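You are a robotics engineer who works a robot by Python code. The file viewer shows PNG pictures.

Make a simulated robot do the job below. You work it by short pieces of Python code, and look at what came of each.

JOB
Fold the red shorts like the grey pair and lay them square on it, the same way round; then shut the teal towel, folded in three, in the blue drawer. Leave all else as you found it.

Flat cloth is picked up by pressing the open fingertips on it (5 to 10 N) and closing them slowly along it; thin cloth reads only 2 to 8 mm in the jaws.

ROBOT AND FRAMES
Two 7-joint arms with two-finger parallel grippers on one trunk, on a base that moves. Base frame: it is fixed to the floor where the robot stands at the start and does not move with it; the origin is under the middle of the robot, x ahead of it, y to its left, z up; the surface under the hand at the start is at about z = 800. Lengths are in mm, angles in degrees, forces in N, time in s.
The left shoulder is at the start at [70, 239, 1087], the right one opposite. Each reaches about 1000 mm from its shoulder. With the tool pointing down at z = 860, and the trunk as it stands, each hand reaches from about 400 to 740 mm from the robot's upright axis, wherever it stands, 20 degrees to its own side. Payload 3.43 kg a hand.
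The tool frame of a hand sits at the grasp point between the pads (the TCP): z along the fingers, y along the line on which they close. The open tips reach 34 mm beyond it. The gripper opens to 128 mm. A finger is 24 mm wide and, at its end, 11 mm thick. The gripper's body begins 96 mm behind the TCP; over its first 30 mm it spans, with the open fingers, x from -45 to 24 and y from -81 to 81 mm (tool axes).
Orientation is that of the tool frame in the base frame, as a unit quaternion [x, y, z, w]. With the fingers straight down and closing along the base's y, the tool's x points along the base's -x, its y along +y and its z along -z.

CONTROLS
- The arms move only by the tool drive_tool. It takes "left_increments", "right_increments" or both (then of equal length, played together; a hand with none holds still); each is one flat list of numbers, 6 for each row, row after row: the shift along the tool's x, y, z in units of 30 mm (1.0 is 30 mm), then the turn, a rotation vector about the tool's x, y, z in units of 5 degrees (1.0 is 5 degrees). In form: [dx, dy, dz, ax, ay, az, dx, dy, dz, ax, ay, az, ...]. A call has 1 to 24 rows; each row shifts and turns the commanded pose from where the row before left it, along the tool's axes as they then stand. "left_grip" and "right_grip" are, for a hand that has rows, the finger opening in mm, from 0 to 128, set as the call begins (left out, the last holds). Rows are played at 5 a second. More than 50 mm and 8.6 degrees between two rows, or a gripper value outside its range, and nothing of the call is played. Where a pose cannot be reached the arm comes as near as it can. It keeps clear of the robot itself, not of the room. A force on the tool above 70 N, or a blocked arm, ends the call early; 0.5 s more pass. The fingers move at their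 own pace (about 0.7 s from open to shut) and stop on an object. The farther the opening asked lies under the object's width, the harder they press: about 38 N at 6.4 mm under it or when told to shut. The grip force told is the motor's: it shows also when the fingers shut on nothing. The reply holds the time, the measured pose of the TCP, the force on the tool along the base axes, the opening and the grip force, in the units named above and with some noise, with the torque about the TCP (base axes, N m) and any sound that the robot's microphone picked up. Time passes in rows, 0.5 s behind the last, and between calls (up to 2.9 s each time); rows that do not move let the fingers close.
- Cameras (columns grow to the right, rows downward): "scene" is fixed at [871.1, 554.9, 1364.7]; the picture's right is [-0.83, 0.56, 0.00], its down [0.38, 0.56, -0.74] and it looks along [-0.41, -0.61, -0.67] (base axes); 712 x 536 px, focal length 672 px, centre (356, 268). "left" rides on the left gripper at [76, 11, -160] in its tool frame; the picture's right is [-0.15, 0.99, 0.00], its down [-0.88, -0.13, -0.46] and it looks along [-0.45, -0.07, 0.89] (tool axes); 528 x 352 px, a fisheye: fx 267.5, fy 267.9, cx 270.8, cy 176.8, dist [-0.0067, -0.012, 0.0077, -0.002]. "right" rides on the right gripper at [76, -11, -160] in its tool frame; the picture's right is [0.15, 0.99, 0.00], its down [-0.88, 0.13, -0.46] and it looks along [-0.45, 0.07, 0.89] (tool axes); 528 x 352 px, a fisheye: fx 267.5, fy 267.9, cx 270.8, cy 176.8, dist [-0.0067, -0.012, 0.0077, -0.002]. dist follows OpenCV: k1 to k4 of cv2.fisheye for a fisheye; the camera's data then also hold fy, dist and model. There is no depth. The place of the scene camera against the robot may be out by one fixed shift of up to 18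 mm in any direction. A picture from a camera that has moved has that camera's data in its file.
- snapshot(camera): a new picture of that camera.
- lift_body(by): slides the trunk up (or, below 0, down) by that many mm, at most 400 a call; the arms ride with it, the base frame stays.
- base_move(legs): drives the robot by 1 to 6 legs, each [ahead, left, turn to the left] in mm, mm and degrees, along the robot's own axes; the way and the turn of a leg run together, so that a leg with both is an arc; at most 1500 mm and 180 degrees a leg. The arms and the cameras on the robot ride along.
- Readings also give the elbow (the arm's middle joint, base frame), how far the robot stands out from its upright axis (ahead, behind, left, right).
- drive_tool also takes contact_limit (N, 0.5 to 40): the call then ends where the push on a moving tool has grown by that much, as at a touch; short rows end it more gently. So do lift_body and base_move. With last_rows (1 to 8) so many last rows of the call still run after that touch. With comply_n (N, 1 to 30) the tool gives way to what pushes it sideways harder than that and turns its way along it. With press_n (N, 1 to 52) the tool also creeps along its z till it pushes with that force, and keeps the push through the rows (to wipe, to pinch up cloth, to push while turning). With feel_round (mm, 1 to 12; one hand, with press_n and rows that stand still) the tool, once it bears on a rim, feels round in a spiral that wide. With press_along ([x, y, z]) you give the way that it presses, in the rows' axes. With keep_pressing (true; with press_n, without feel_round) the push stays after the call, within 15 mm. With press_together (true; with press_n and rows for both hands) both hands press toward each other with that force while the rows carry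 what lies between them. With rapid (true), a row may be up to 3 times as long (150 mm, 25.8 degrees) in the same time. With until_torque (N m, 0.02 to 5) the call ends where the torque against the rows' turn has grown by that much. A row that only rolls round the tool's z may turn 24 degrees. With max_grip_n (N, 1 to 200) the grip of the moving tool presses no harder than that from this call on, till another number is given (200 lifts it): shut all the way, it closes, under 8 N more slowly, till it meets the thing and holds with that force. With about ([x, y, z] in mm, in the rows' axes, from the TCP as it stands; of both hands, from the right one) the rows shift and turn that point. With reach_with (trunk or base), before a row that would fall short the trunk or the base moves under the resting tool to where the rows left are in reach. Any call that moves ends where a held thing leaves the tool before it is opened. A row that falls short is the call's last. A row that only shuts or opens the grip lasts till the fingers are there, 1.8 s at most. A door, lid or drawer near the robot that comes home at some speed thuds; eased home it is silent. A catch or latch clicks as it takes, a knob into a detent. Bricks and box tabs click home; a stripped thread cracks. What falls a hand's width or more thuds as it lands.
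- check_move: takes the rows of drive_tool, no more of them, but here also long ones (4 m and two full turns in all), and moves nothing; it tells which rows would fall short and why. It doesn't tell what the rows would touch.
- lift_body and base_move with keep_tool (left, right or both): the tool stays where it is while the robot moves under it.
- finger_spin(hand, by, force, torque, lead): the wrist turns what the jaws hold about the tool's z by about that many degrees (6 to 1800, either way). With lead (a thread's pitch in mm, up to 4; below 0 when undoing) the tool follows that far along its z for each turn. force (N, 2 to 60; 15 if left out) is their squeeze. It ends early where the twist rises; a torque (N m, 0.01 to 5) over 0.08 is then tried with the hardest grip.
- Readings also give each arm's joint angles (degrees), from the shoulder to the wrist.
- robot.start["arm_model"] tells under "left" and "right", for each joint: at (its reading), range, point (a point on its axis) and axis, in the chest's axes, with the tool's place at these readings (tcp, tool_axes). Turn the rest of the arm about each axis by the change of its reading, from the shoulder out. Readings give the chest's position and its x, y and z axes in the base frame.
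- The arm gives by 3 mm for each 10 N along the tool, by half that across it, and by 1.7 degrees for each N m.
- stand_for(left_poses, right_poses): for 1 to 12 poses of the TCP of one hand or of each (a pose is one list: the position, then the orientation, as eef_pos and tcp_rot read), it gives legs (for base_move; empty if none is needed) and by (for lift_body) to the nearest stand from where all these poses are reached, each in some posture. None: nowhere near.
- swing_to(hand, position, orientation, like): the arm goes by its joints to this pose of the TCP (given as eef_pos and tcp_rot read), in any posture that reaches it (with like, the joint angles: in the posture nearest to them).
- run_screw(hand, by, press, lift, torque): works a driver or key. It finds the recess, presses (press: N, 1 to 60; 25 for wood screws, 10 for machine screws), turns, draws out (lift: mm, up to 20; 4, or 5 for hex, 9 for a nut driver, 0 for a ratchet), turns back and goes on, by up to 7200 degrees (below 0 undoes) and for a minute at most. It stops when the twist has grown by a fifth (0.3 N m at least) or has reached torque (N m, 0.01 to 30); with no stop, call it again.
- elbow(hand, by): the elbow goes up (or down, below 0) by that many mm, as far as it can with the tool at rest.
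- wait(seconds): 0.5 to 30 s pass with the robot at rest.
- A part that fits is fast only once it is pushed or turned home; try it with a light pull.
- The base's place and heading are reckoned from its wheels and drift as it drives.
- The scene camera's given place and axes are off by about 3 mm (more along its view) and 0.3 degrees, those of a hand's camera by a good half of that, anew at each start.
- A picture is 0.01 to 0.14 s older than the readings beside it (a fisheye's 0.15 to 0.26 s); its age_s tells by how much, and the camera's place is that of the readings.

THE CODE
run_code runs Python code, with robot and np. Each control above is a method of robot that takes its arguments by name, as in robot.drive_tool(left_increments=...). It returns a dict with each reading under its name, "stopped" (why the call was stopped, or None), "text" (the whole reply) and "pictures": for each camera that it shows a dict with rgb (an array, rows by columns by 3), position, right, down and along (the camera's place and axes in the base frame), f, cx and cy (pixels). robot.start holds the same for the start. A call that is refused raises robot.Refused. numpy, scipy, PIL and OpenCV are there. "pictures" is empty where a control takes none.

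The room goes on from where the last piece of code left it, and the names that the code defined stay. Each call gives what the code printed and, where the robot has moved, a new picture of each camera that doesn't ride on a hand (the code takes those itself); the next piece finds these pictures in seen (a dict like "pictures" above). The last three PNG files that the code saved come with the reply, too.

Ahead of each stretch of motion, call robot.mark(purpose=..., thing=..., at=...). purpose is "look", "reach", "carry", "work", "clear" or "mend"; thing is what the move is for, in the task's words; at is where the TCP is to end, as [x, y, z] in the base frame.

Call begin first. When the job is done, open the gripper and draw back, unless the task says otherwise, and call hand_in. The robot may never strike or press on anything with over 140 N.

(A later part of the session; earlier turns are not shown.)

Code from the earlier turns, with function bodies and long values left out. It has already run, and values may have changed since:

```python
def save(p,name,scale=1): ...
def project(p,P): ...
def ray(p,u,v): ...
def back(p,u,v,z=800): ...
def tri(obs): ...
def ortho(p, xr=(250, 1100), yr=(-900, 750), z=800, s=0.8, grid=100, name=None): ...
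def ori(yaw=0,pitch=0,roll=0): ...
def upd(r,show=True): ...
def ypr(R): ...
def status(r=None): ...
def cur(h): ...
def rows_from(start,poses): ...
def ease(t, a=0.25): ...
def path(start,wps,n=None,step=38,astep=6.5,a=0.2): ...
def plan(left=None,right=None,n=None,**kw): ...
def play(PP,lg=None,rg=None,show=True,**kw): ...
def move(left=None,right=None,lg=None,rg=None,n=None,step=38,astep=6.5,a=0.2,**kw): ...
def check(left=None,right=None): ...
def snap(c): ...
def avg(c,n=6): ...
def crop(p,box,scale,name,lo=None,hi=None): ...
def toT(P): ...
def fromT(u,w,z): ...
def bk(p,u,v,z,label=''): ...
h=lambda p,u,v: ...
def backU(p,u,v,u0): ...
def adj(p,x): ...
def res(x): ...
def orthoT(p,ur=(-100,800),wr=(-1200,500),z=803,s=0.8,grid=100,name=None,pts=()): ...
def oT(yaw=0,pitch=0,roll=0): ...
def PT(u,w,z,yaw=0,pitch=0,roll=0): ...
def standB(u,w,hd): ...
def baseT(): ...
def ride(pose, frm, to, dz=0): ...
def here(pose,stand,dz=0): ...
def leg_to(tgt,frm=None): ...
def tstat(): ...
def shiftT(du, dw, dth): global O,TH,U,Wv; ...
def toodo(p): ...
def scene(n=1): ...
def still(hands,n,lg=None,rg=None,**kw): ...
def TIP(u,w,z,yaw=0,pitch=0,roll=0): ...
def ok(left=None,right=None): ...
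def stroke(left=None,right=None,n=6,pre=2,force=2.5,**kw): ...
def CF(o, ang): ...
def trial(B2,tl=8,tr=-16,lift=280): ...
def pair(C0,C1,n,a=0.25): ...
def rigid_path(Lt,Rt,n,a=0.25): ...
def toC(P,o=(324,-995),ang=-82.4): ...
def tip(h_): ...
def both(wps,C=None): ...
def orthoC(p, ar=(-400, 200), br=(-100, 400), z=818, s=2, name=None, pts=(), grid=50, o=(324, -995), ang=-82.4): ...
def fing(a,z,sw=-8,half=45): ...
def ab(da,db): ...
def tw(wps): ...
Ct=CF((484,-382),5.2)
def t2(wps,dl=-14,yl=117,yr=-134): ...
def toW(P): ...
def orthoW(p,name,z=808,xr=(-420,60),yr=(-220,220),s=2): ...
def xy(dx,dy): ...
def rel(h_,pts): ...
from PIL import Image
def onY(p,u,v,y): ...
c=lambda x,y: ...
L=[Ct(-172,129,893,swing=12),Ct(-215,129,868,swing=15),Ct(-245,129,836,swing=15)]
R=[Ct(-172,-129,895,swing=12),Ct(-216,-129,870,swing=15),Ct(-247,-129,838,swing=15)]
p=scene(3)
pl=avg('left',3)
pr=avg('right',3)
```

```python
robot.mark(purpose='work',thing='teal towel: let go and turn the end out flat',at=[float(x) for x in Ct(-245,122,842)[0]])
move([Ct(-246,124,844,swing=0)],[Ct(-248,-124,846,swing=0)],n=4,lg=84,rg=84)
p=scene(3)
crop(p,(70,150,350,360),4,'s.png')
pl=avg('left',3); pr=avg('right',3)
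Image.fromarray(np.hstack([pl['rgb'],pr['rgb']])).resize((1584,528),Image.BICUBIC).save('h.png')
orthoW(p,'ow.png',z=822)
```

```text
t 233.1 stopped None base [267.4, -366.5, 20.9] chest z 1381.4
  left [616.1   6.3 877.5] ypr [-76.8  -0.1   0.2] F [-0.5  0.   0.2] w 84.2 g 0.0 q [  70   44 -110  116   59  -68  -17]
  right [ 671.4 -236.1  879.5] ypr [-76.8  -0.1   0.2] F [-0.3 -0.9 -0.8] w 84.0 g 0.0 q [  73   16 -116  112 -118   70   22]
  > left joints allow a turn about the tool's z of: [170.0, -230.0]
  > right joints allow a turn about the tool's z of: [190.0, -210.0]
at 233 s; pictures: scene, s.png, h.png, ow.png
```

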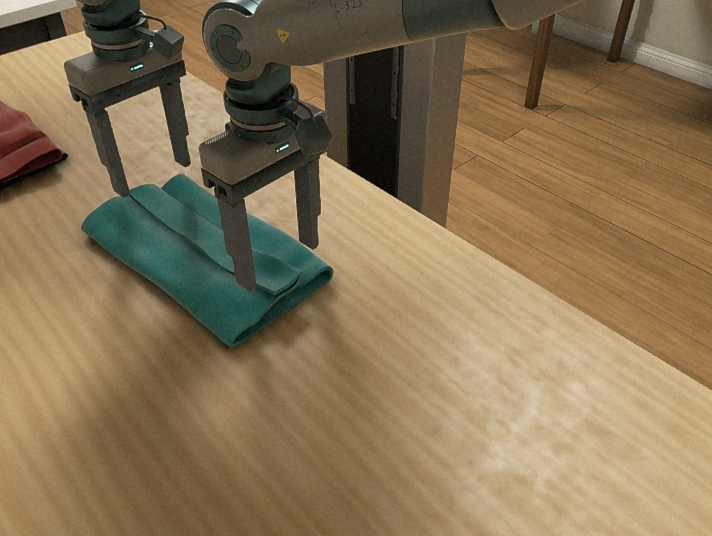

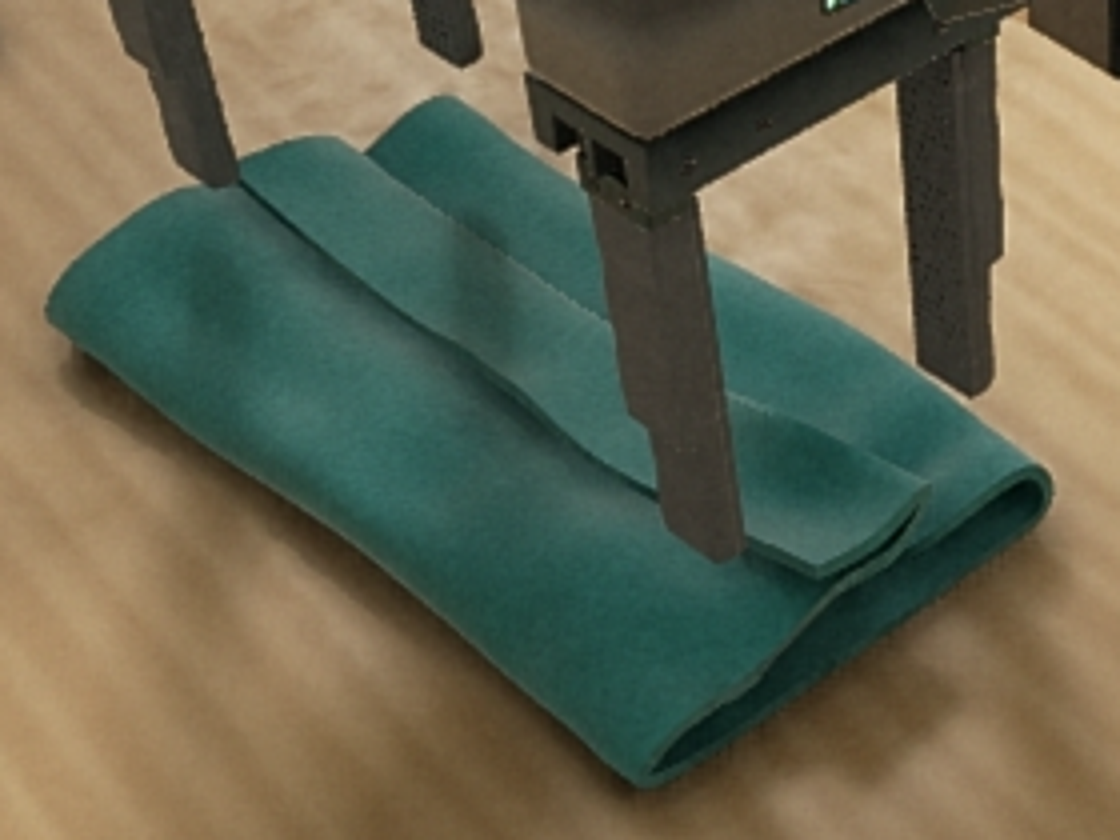

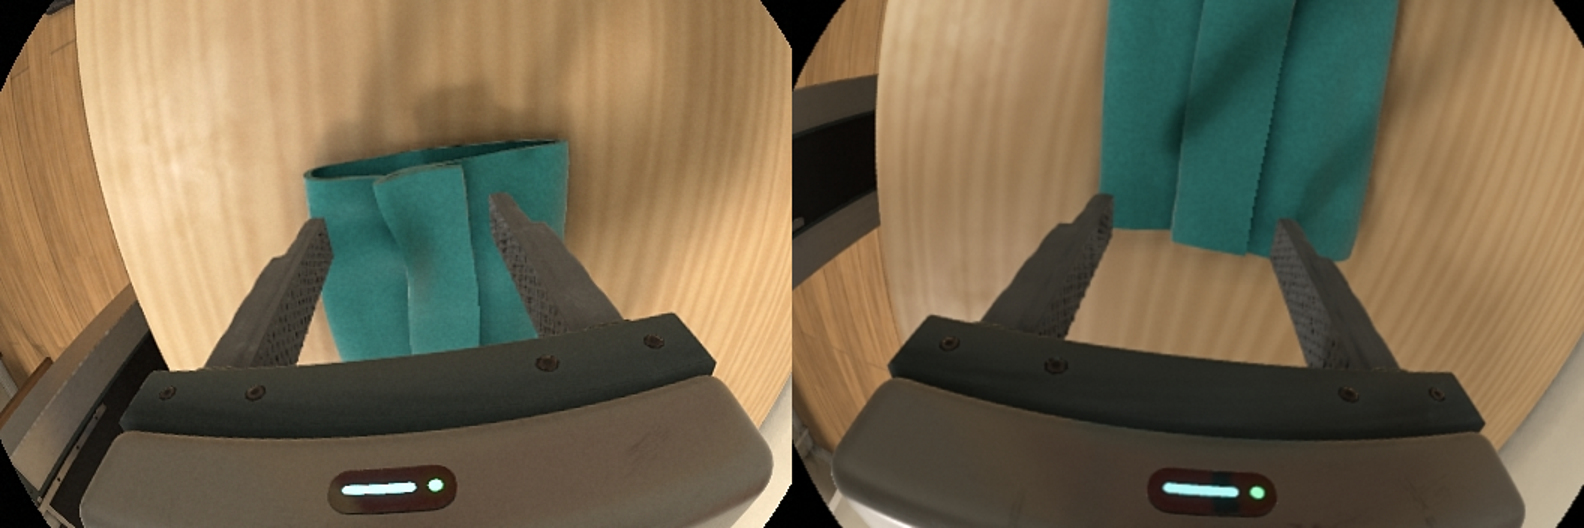

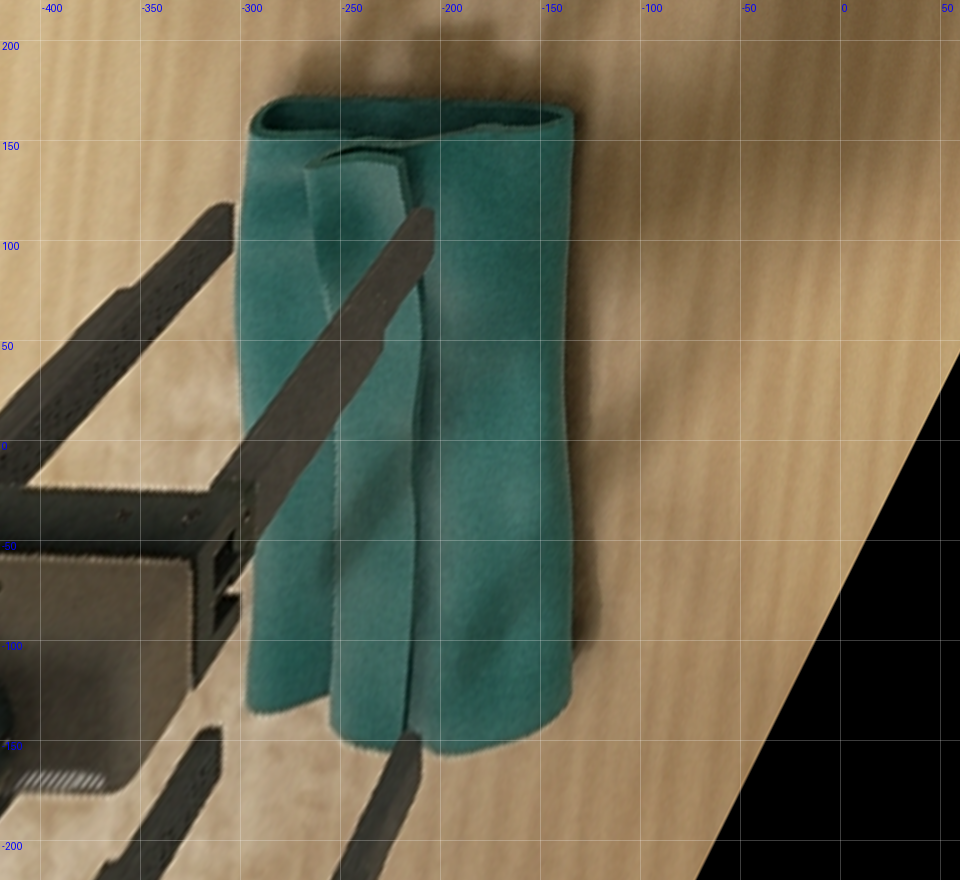

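```python
crop(pl,(190,80,390,240),5,'a.png'); crop(pr,(190,40,410,200),5,'b.png'); crop(p,(220,240,340,350),9,'s.png')
c=lambda x,y:(70+x/4-.375,150+y/4-.375)
for nm,a,b in (('Lcorner',(p,*c(820,570)),(pl,308.5,111.3)),('Lcrest',(p,*c(928,485)),(pl,249.5,120.5)),('Rcorner',(p,*c(240,165)),(pr,304,166.5)),):
    r=tri([a,b]); print(nm,r if not isinstance(r,tuple) else (toW(r[0]),r[1:]), toW(r) if not isinstance(r,tuple) else '')
for nm,q in dict(corner=(820,572),mainedge=(800,625),main2=(770,665),main3=(700,715),crest=(928,485),main4=(860,575)).items():
    print(nm,onY(p,*c(*q),150))
```

```text
Lcorner (array([-212.8,  149.5,  835.1]), ([array([0.2, 0.1]), array([0.2, 0.2])],)) 
Lcrest (array([-258.4,  147.8,  834.9]), ([array([1.2, 0.1]), array([1.4, 1.1])],)) 
Rcorner (array([-216.1, -138.8,  832.8]), ([array([-0.4, -0.1]), array([-0.4, -0.5])],)) 
corner [-212.  150.  835.]
mainedge [-203.  150.  821.]
main2 [-191.  150.  814.]
main3 [-165.  150.  815.]
crest [-255.  150.  839.]
main4 [-226.  150.  824.]
at 233 s; pictures: a.png, b.png, s.png
```

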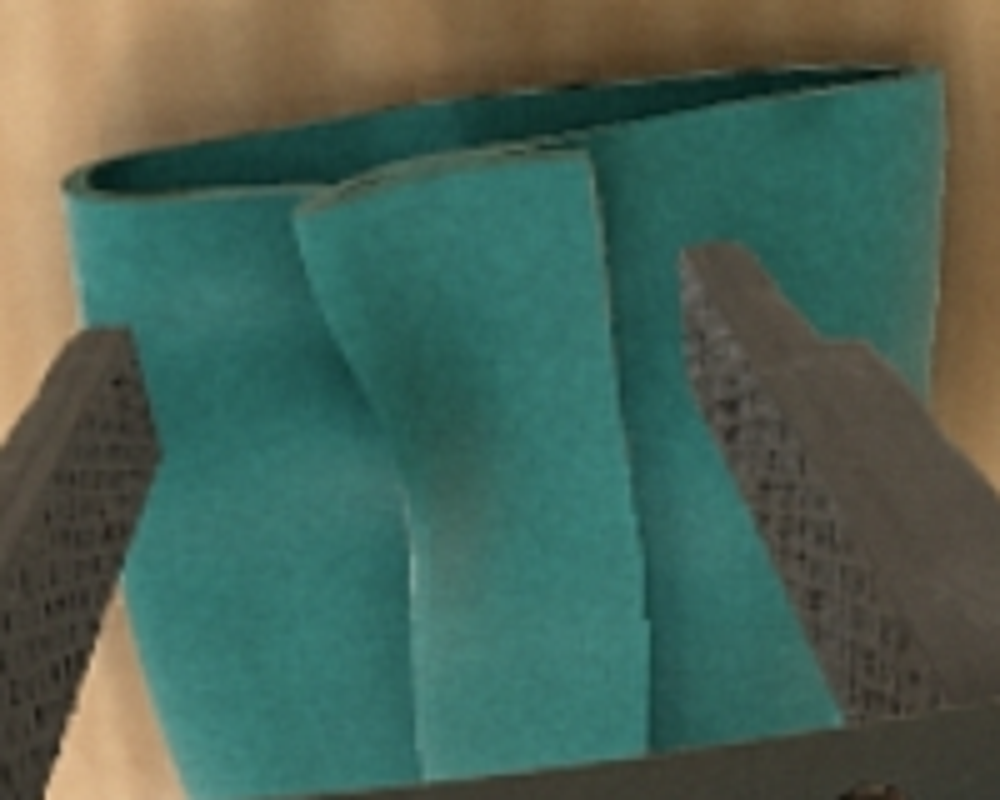

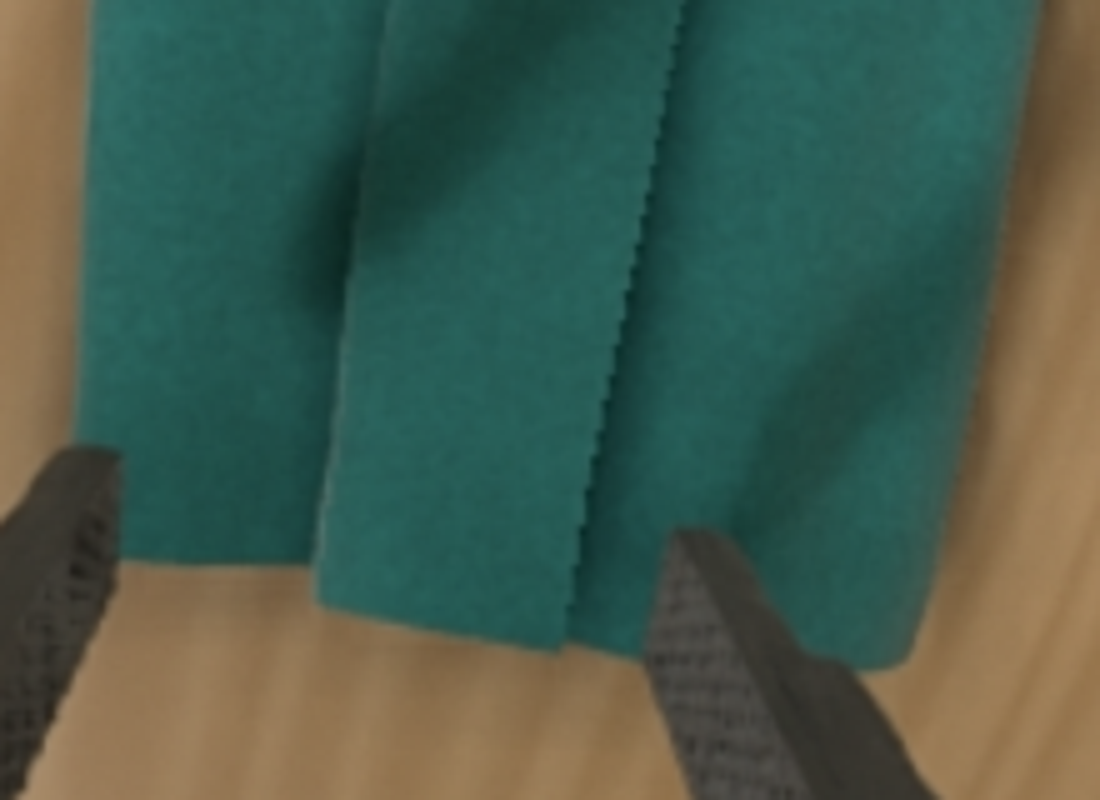

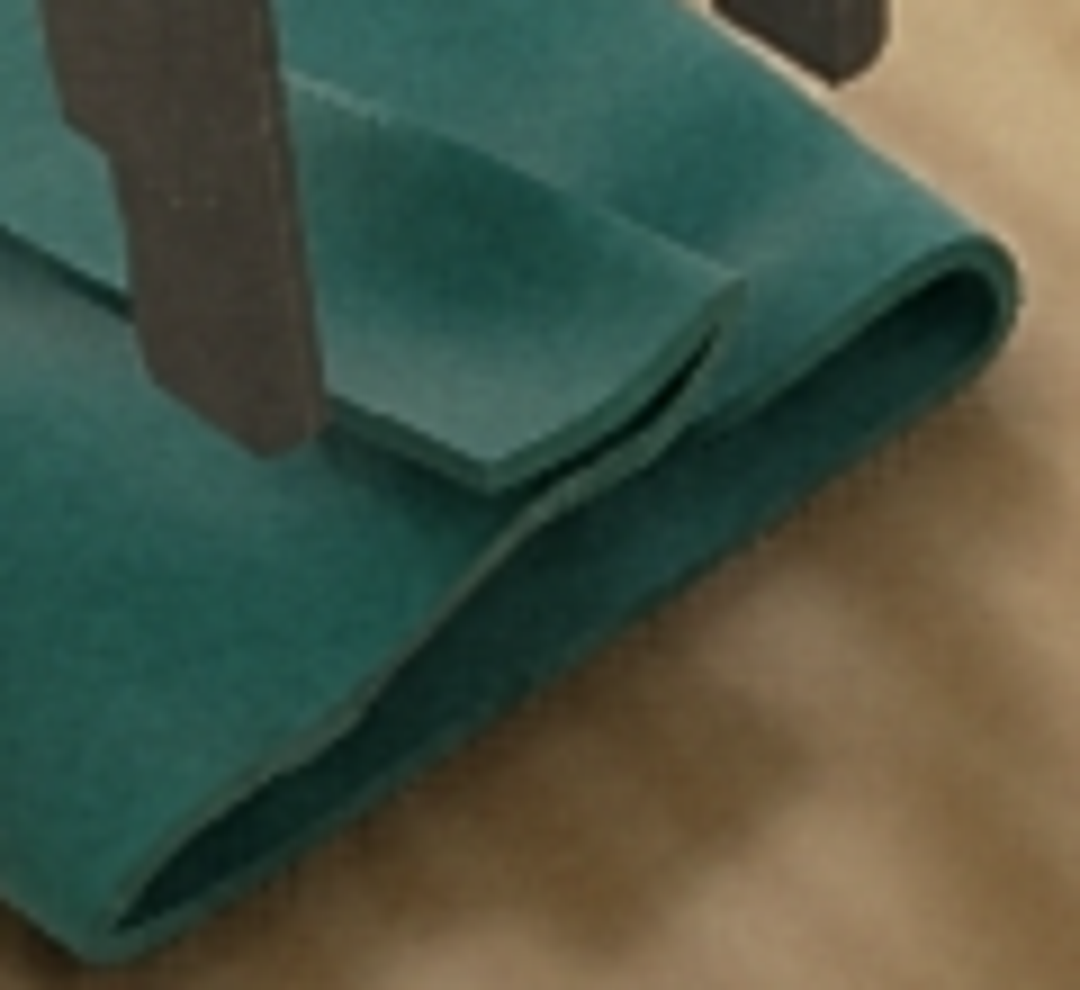

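```python
ims=[np.array(orthoW(q,'t.png',z=830,xr=(-320,-120),yr=(-170,170),s=2.5)) for q in (p,pl,pr)]
Image.fromarray(np.hstack(ims)).save('o3.png')
def QP(x,y,z,s,op):
    return Ct(x-op/2*np.cos(np.radians(s)),y,z-op/2*np.sin(np.radians(s)),swing=s)
print(check([QP(-200,100,828,-22,84),QP(-226,100,825,-22,84),QP(-318,100,824,3,84)],[QP(-200,-95,828,-22,84),QP(-226,-95,825,-22,84),QP(-318,-95,824,3,84)]))
```

```text
every row is in reach
{'stopped': None, 'text': 'every row is in reach', 'every row is in reach': '', 'pictures': {}}
at 233 s; pictures: scene, t.png, o3.png
```

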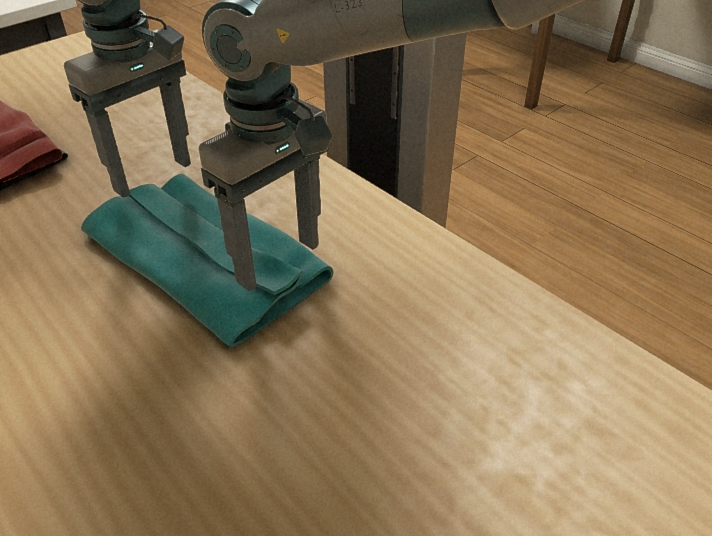

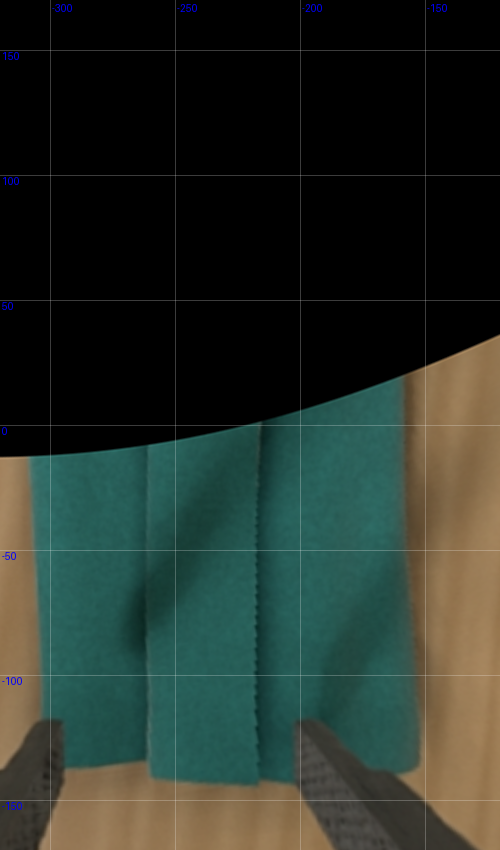

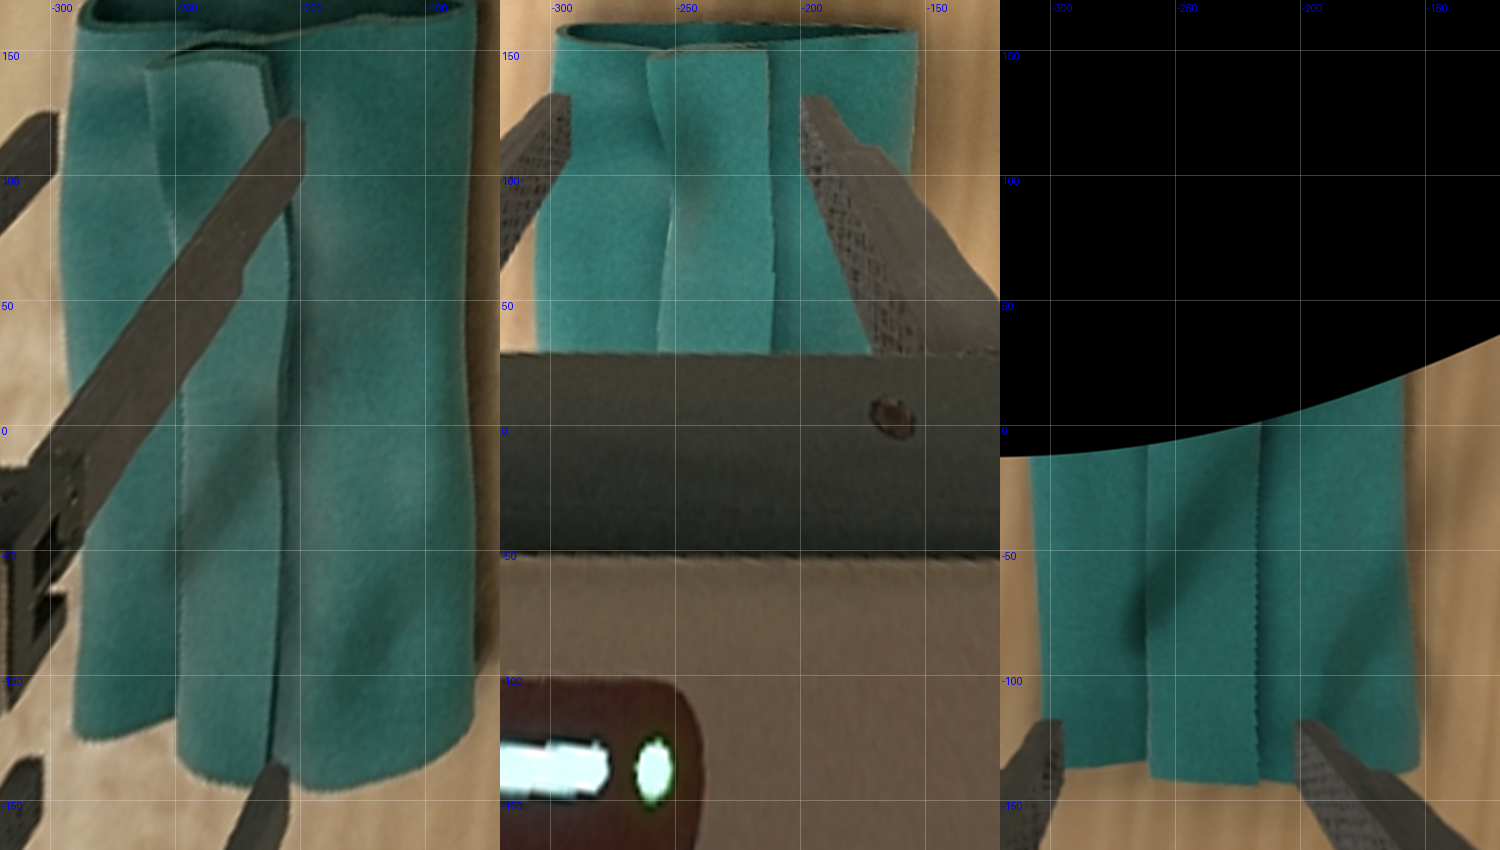

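```python
robot.mark(purpose='work',thing='teal towel: turn the end out flat',at=[float(x) for x in QP(-310,115,826,3,84)[0]])
pts=[(-200,829,-13),(-205,818.5,-15),(-222,818.5,-15),(-232,828,-12),(-243,840,-6)]
L=[QP(x,115,z,s,84) for x,z,s in pts]; R=[QP(x-4,-113,z,s,84) for x,z,s in pts]
move(L,R,n=14)
p=scene(3)
crop(p,(70,150,350,360),4,'s.png')
pl=avg('left',3); pr=avg('right',3)
Image.fromarray(np.hstack([pl['rgb'],pr['rgb']])).resize((1584,528),Image.BICUBIC).save('h.png')
```

```text
t 236.5 stopped None base [267.4, -366.5, 20.9] chest z 1381.6
  left [584.  -10.6 879.1] ypr [-76.7   0.   -6. ] F [-0.4 -0.2 -0.8] w 84.4 g 0.0 q [  70   44 -112  118   65  -69  -16]
  right [ 633.3 -233.4  878.2] ypr [-76.8   0.2  -6.3] F [-0.2 -0.1 -0.6] w 84.0 g 0.1 q [  73   15 -116  112 -112   68   22]
  > left joints allow a turn about the tool's z of: [170.0, -200.0]
  > right joints allow a turn about the tool's z of: [180.0, -210.0]
at 237 s; pictures: scene, s.png, h.png
```

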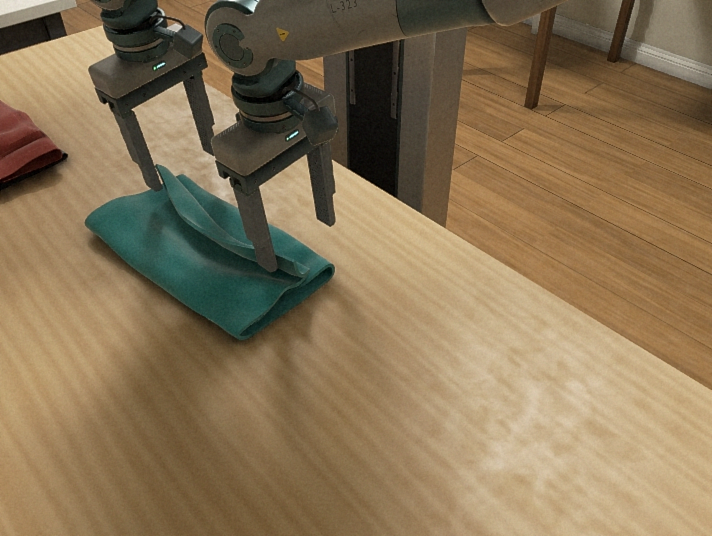

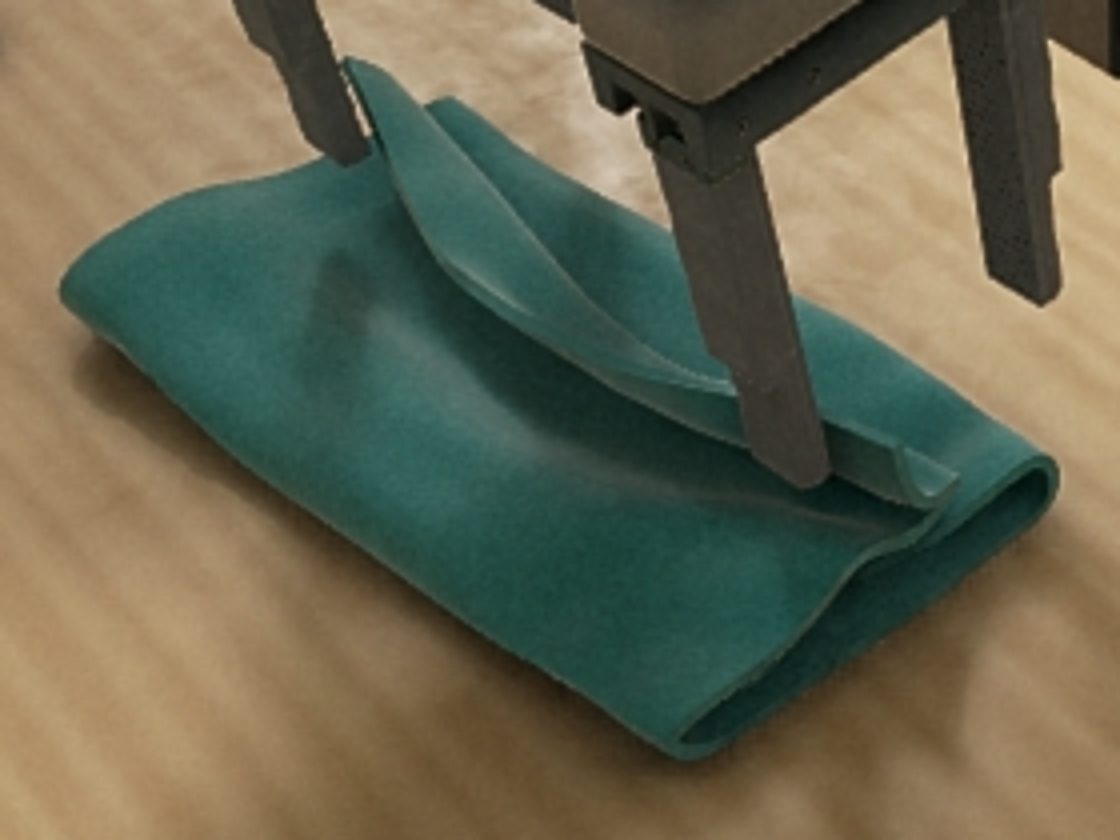

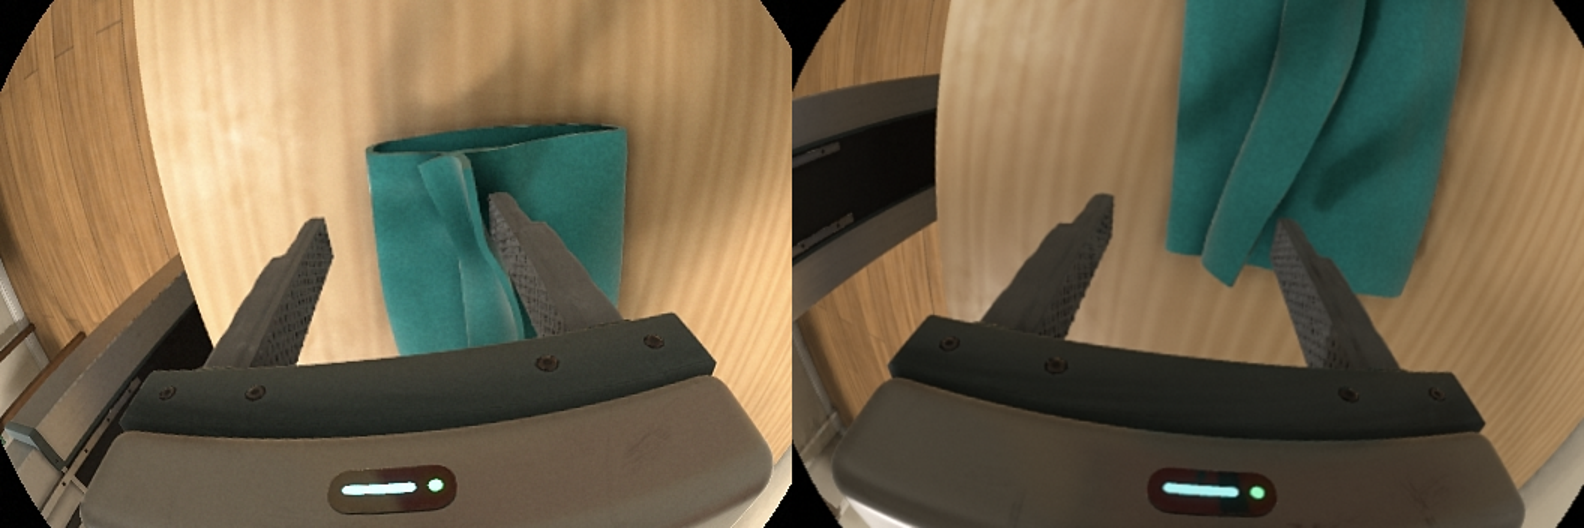

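```python
L=[QP(-251,96,838,-4,84),QP(-270,84,835,0,84),QP(-292,82,828,2,84)]
R=[QP(-254,-100,838,-4,84),QP(-273,-94,835,0,84),QP(-294,-94,828,2,84)]
if ok(L,R): move(L,R,n=9)
p=scene(3)
crop(p,(70,150,350,360),4,'s.png')
pl=avg('left',3); pr=avg('right',3)
Image.fromarray(np.hstack([pl['rgb'],pr['rgb']])).resize((1584,528),Image.BICUBIC).save('h.png')
```

```text
every row is in reach
t 238.8 stopped None base [267.4, -366.5, 20.9] chest z 1381.6
  left [539.  -55.1 860. ] ypr [-76.7  -0.    1.9] F [-0.3 -0.5 -0.1] w 84.2 g 0.1 q [  63   43 -113  128   45  -73    0]
  right [ 576.8 -226.9  859.9] ypr [-76.6  -0.1   2. ] F [ 0.4 -0.4 -0.3] w 84.0 g 0.1 q [  68    8 -119  117 -127   76   38]
  > left joints allow a turn about the tool's z of: [190.0, -230.0]
  > right joints allow a turn about the tool's z of: [180.0, -230.0]
at 239 s; pictures: scene, s.png, h.png
```

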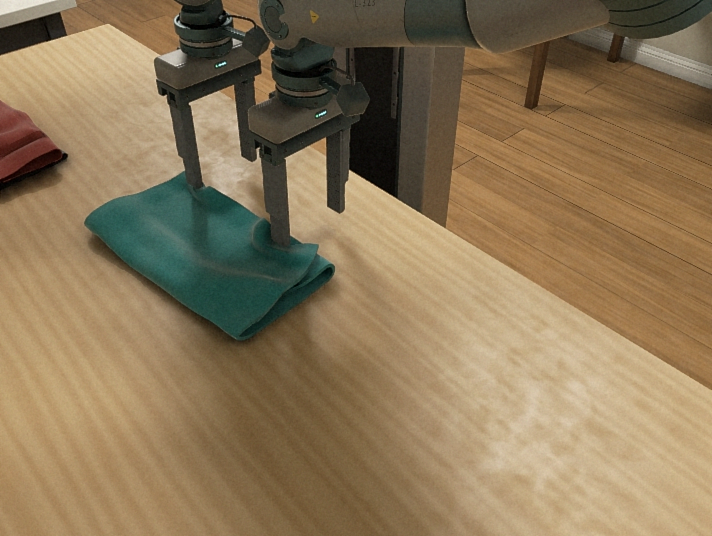

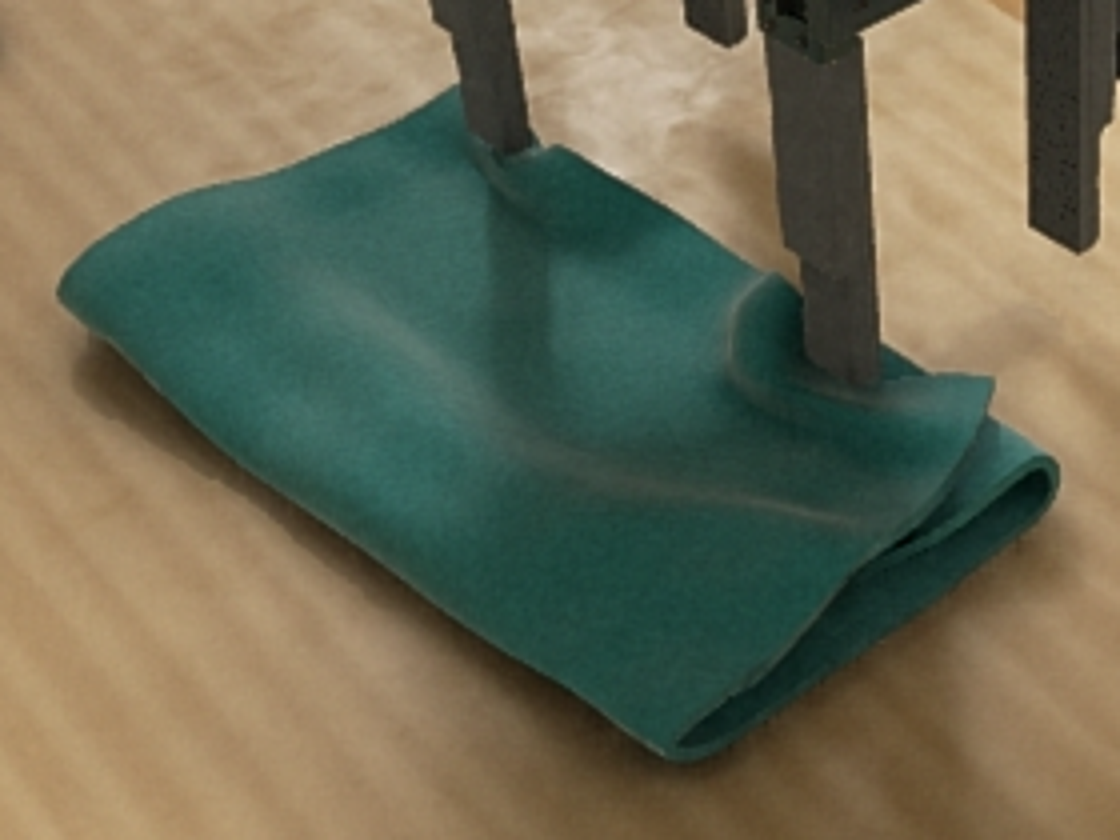

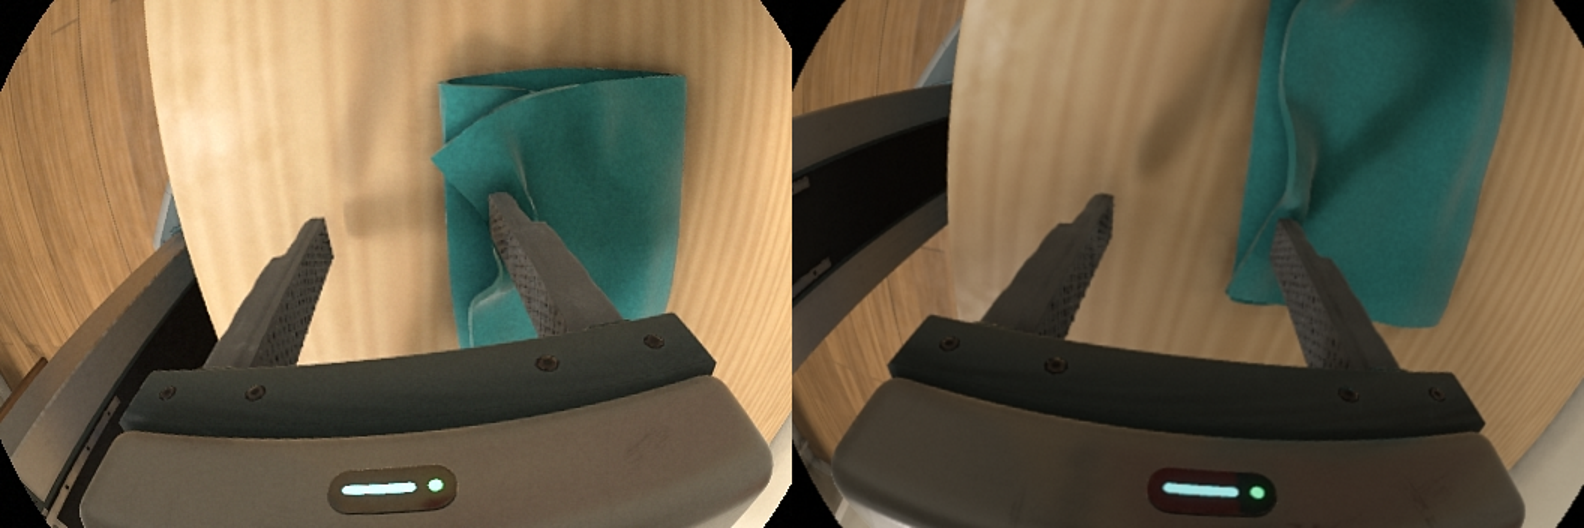

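```python
L=[QP(-297,100,824,2,84),QP(-310,110,822,2,84),QP(-326,112,828,2,84),QP(-332,114,850,0,84)]
R=[QP(-299,-105,824,2,84),QP(-312,-112,822,2,84),QP(-328,-113,828,2,84),QP(-334,-114,850,0,84)]
if ok(L,R): move(L,R,n=10)
p=scene(3)
crop(p,(70,150,350,360),4,'s.png')
pl=avg('left',3); pr=avg('right',3)
Image.fromarray(np.hstack([pl['rgb'],pr['rgb']])).resize((1584,528),Image.BICUBIC).save('h.png')
```

```text
every row is in reach
t 241.8 stopped None base [267.4, -366.5, 20.9] chest z 1381.8
  left [493.1 -32.8 883.9] ypr [-76.7   0.2   0.1] F [-0.6 -0.3 -0.1] w 84.2 g 0.0 q [  64   49 -115  135   44  -74   -1]
  right [ 544.1 -255.3  884.1] ypr [-76.6   0.3   0.5] F [ 0.1 -0.5 -0.6] w 84.0 g 0.2 q [  68    9 -119  125 -128   79   43]
  > left joints allow a turn about the tool's z of: [190.0, -220.0]
  > right joints allow a turn about the tool's z of: [170.0, -240.0]
at 242 s; pictures: scene, s.png, h.png
```

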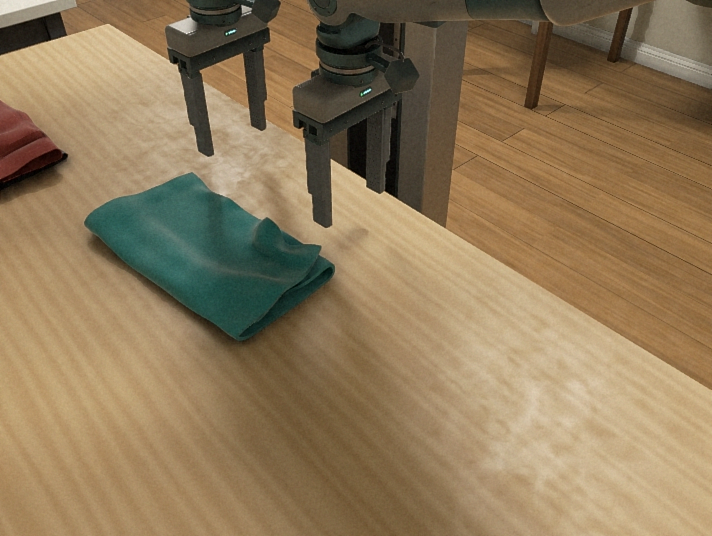

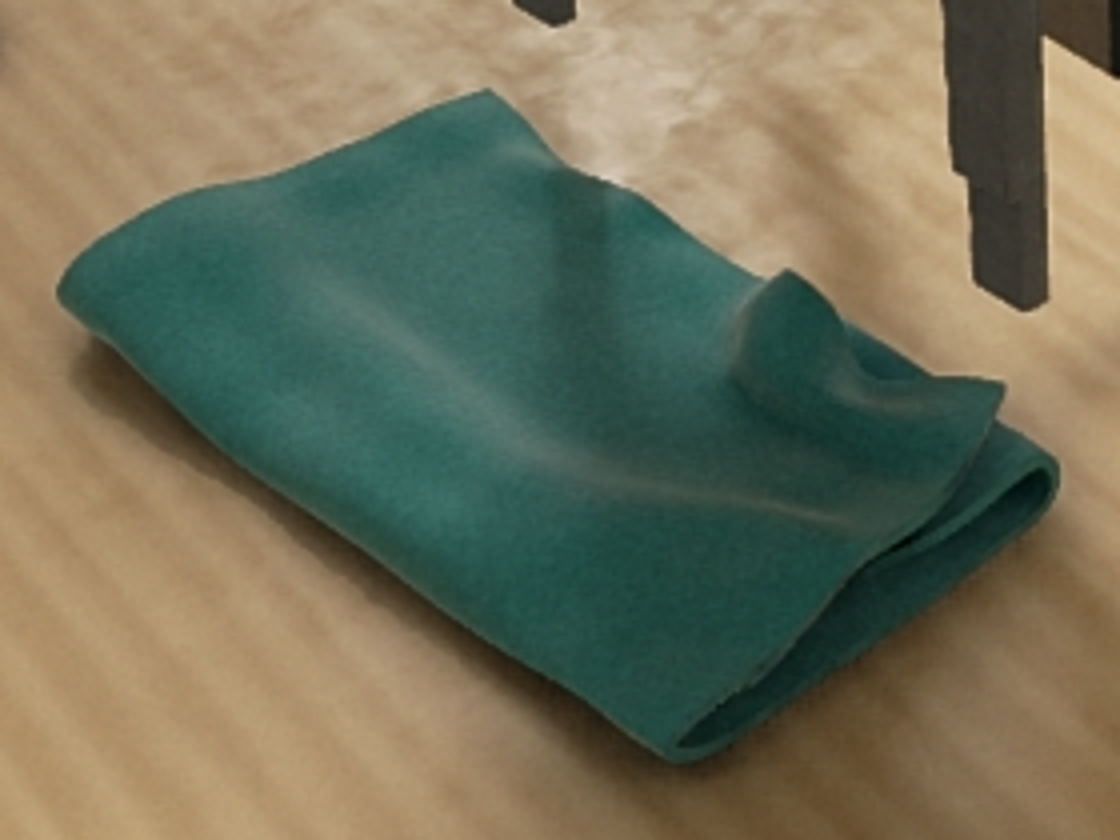

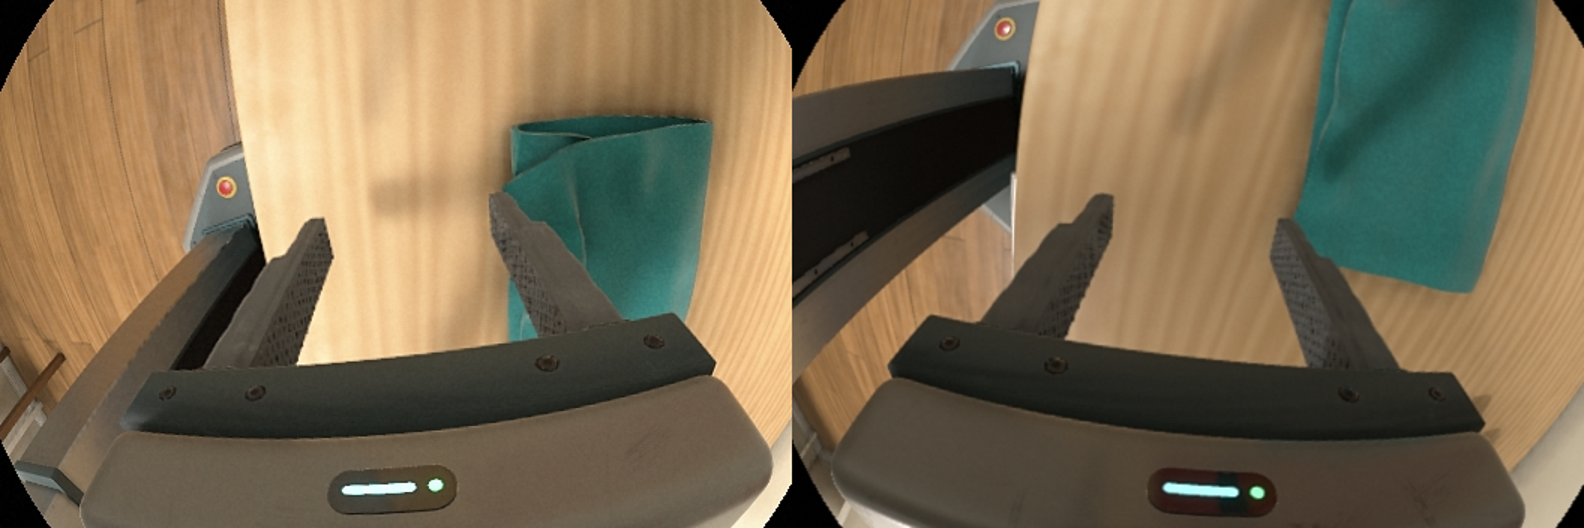

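```python
ims=[np.array(orthoW(q,'o3.png',z=822,xr=(-350,-120),yr=(-170,180),s=2.3)) for q in (p,pl,pr)]
Image.fromarray(np.hstack(ims)).save('o3.png')
crop(pl,(310,60,500,250),5,'a.png'); crop(p,(220,190,350,320),8,'s.png')
print(toW(tri([(p,70+1003/4-.375,150+383/4-.375),(pl,503/1.5,189/1.5)])[0]))
```

```text
[-316.6  118.3  819.9]
at 242 s; pictures: o3.png, a.png, s.png
```

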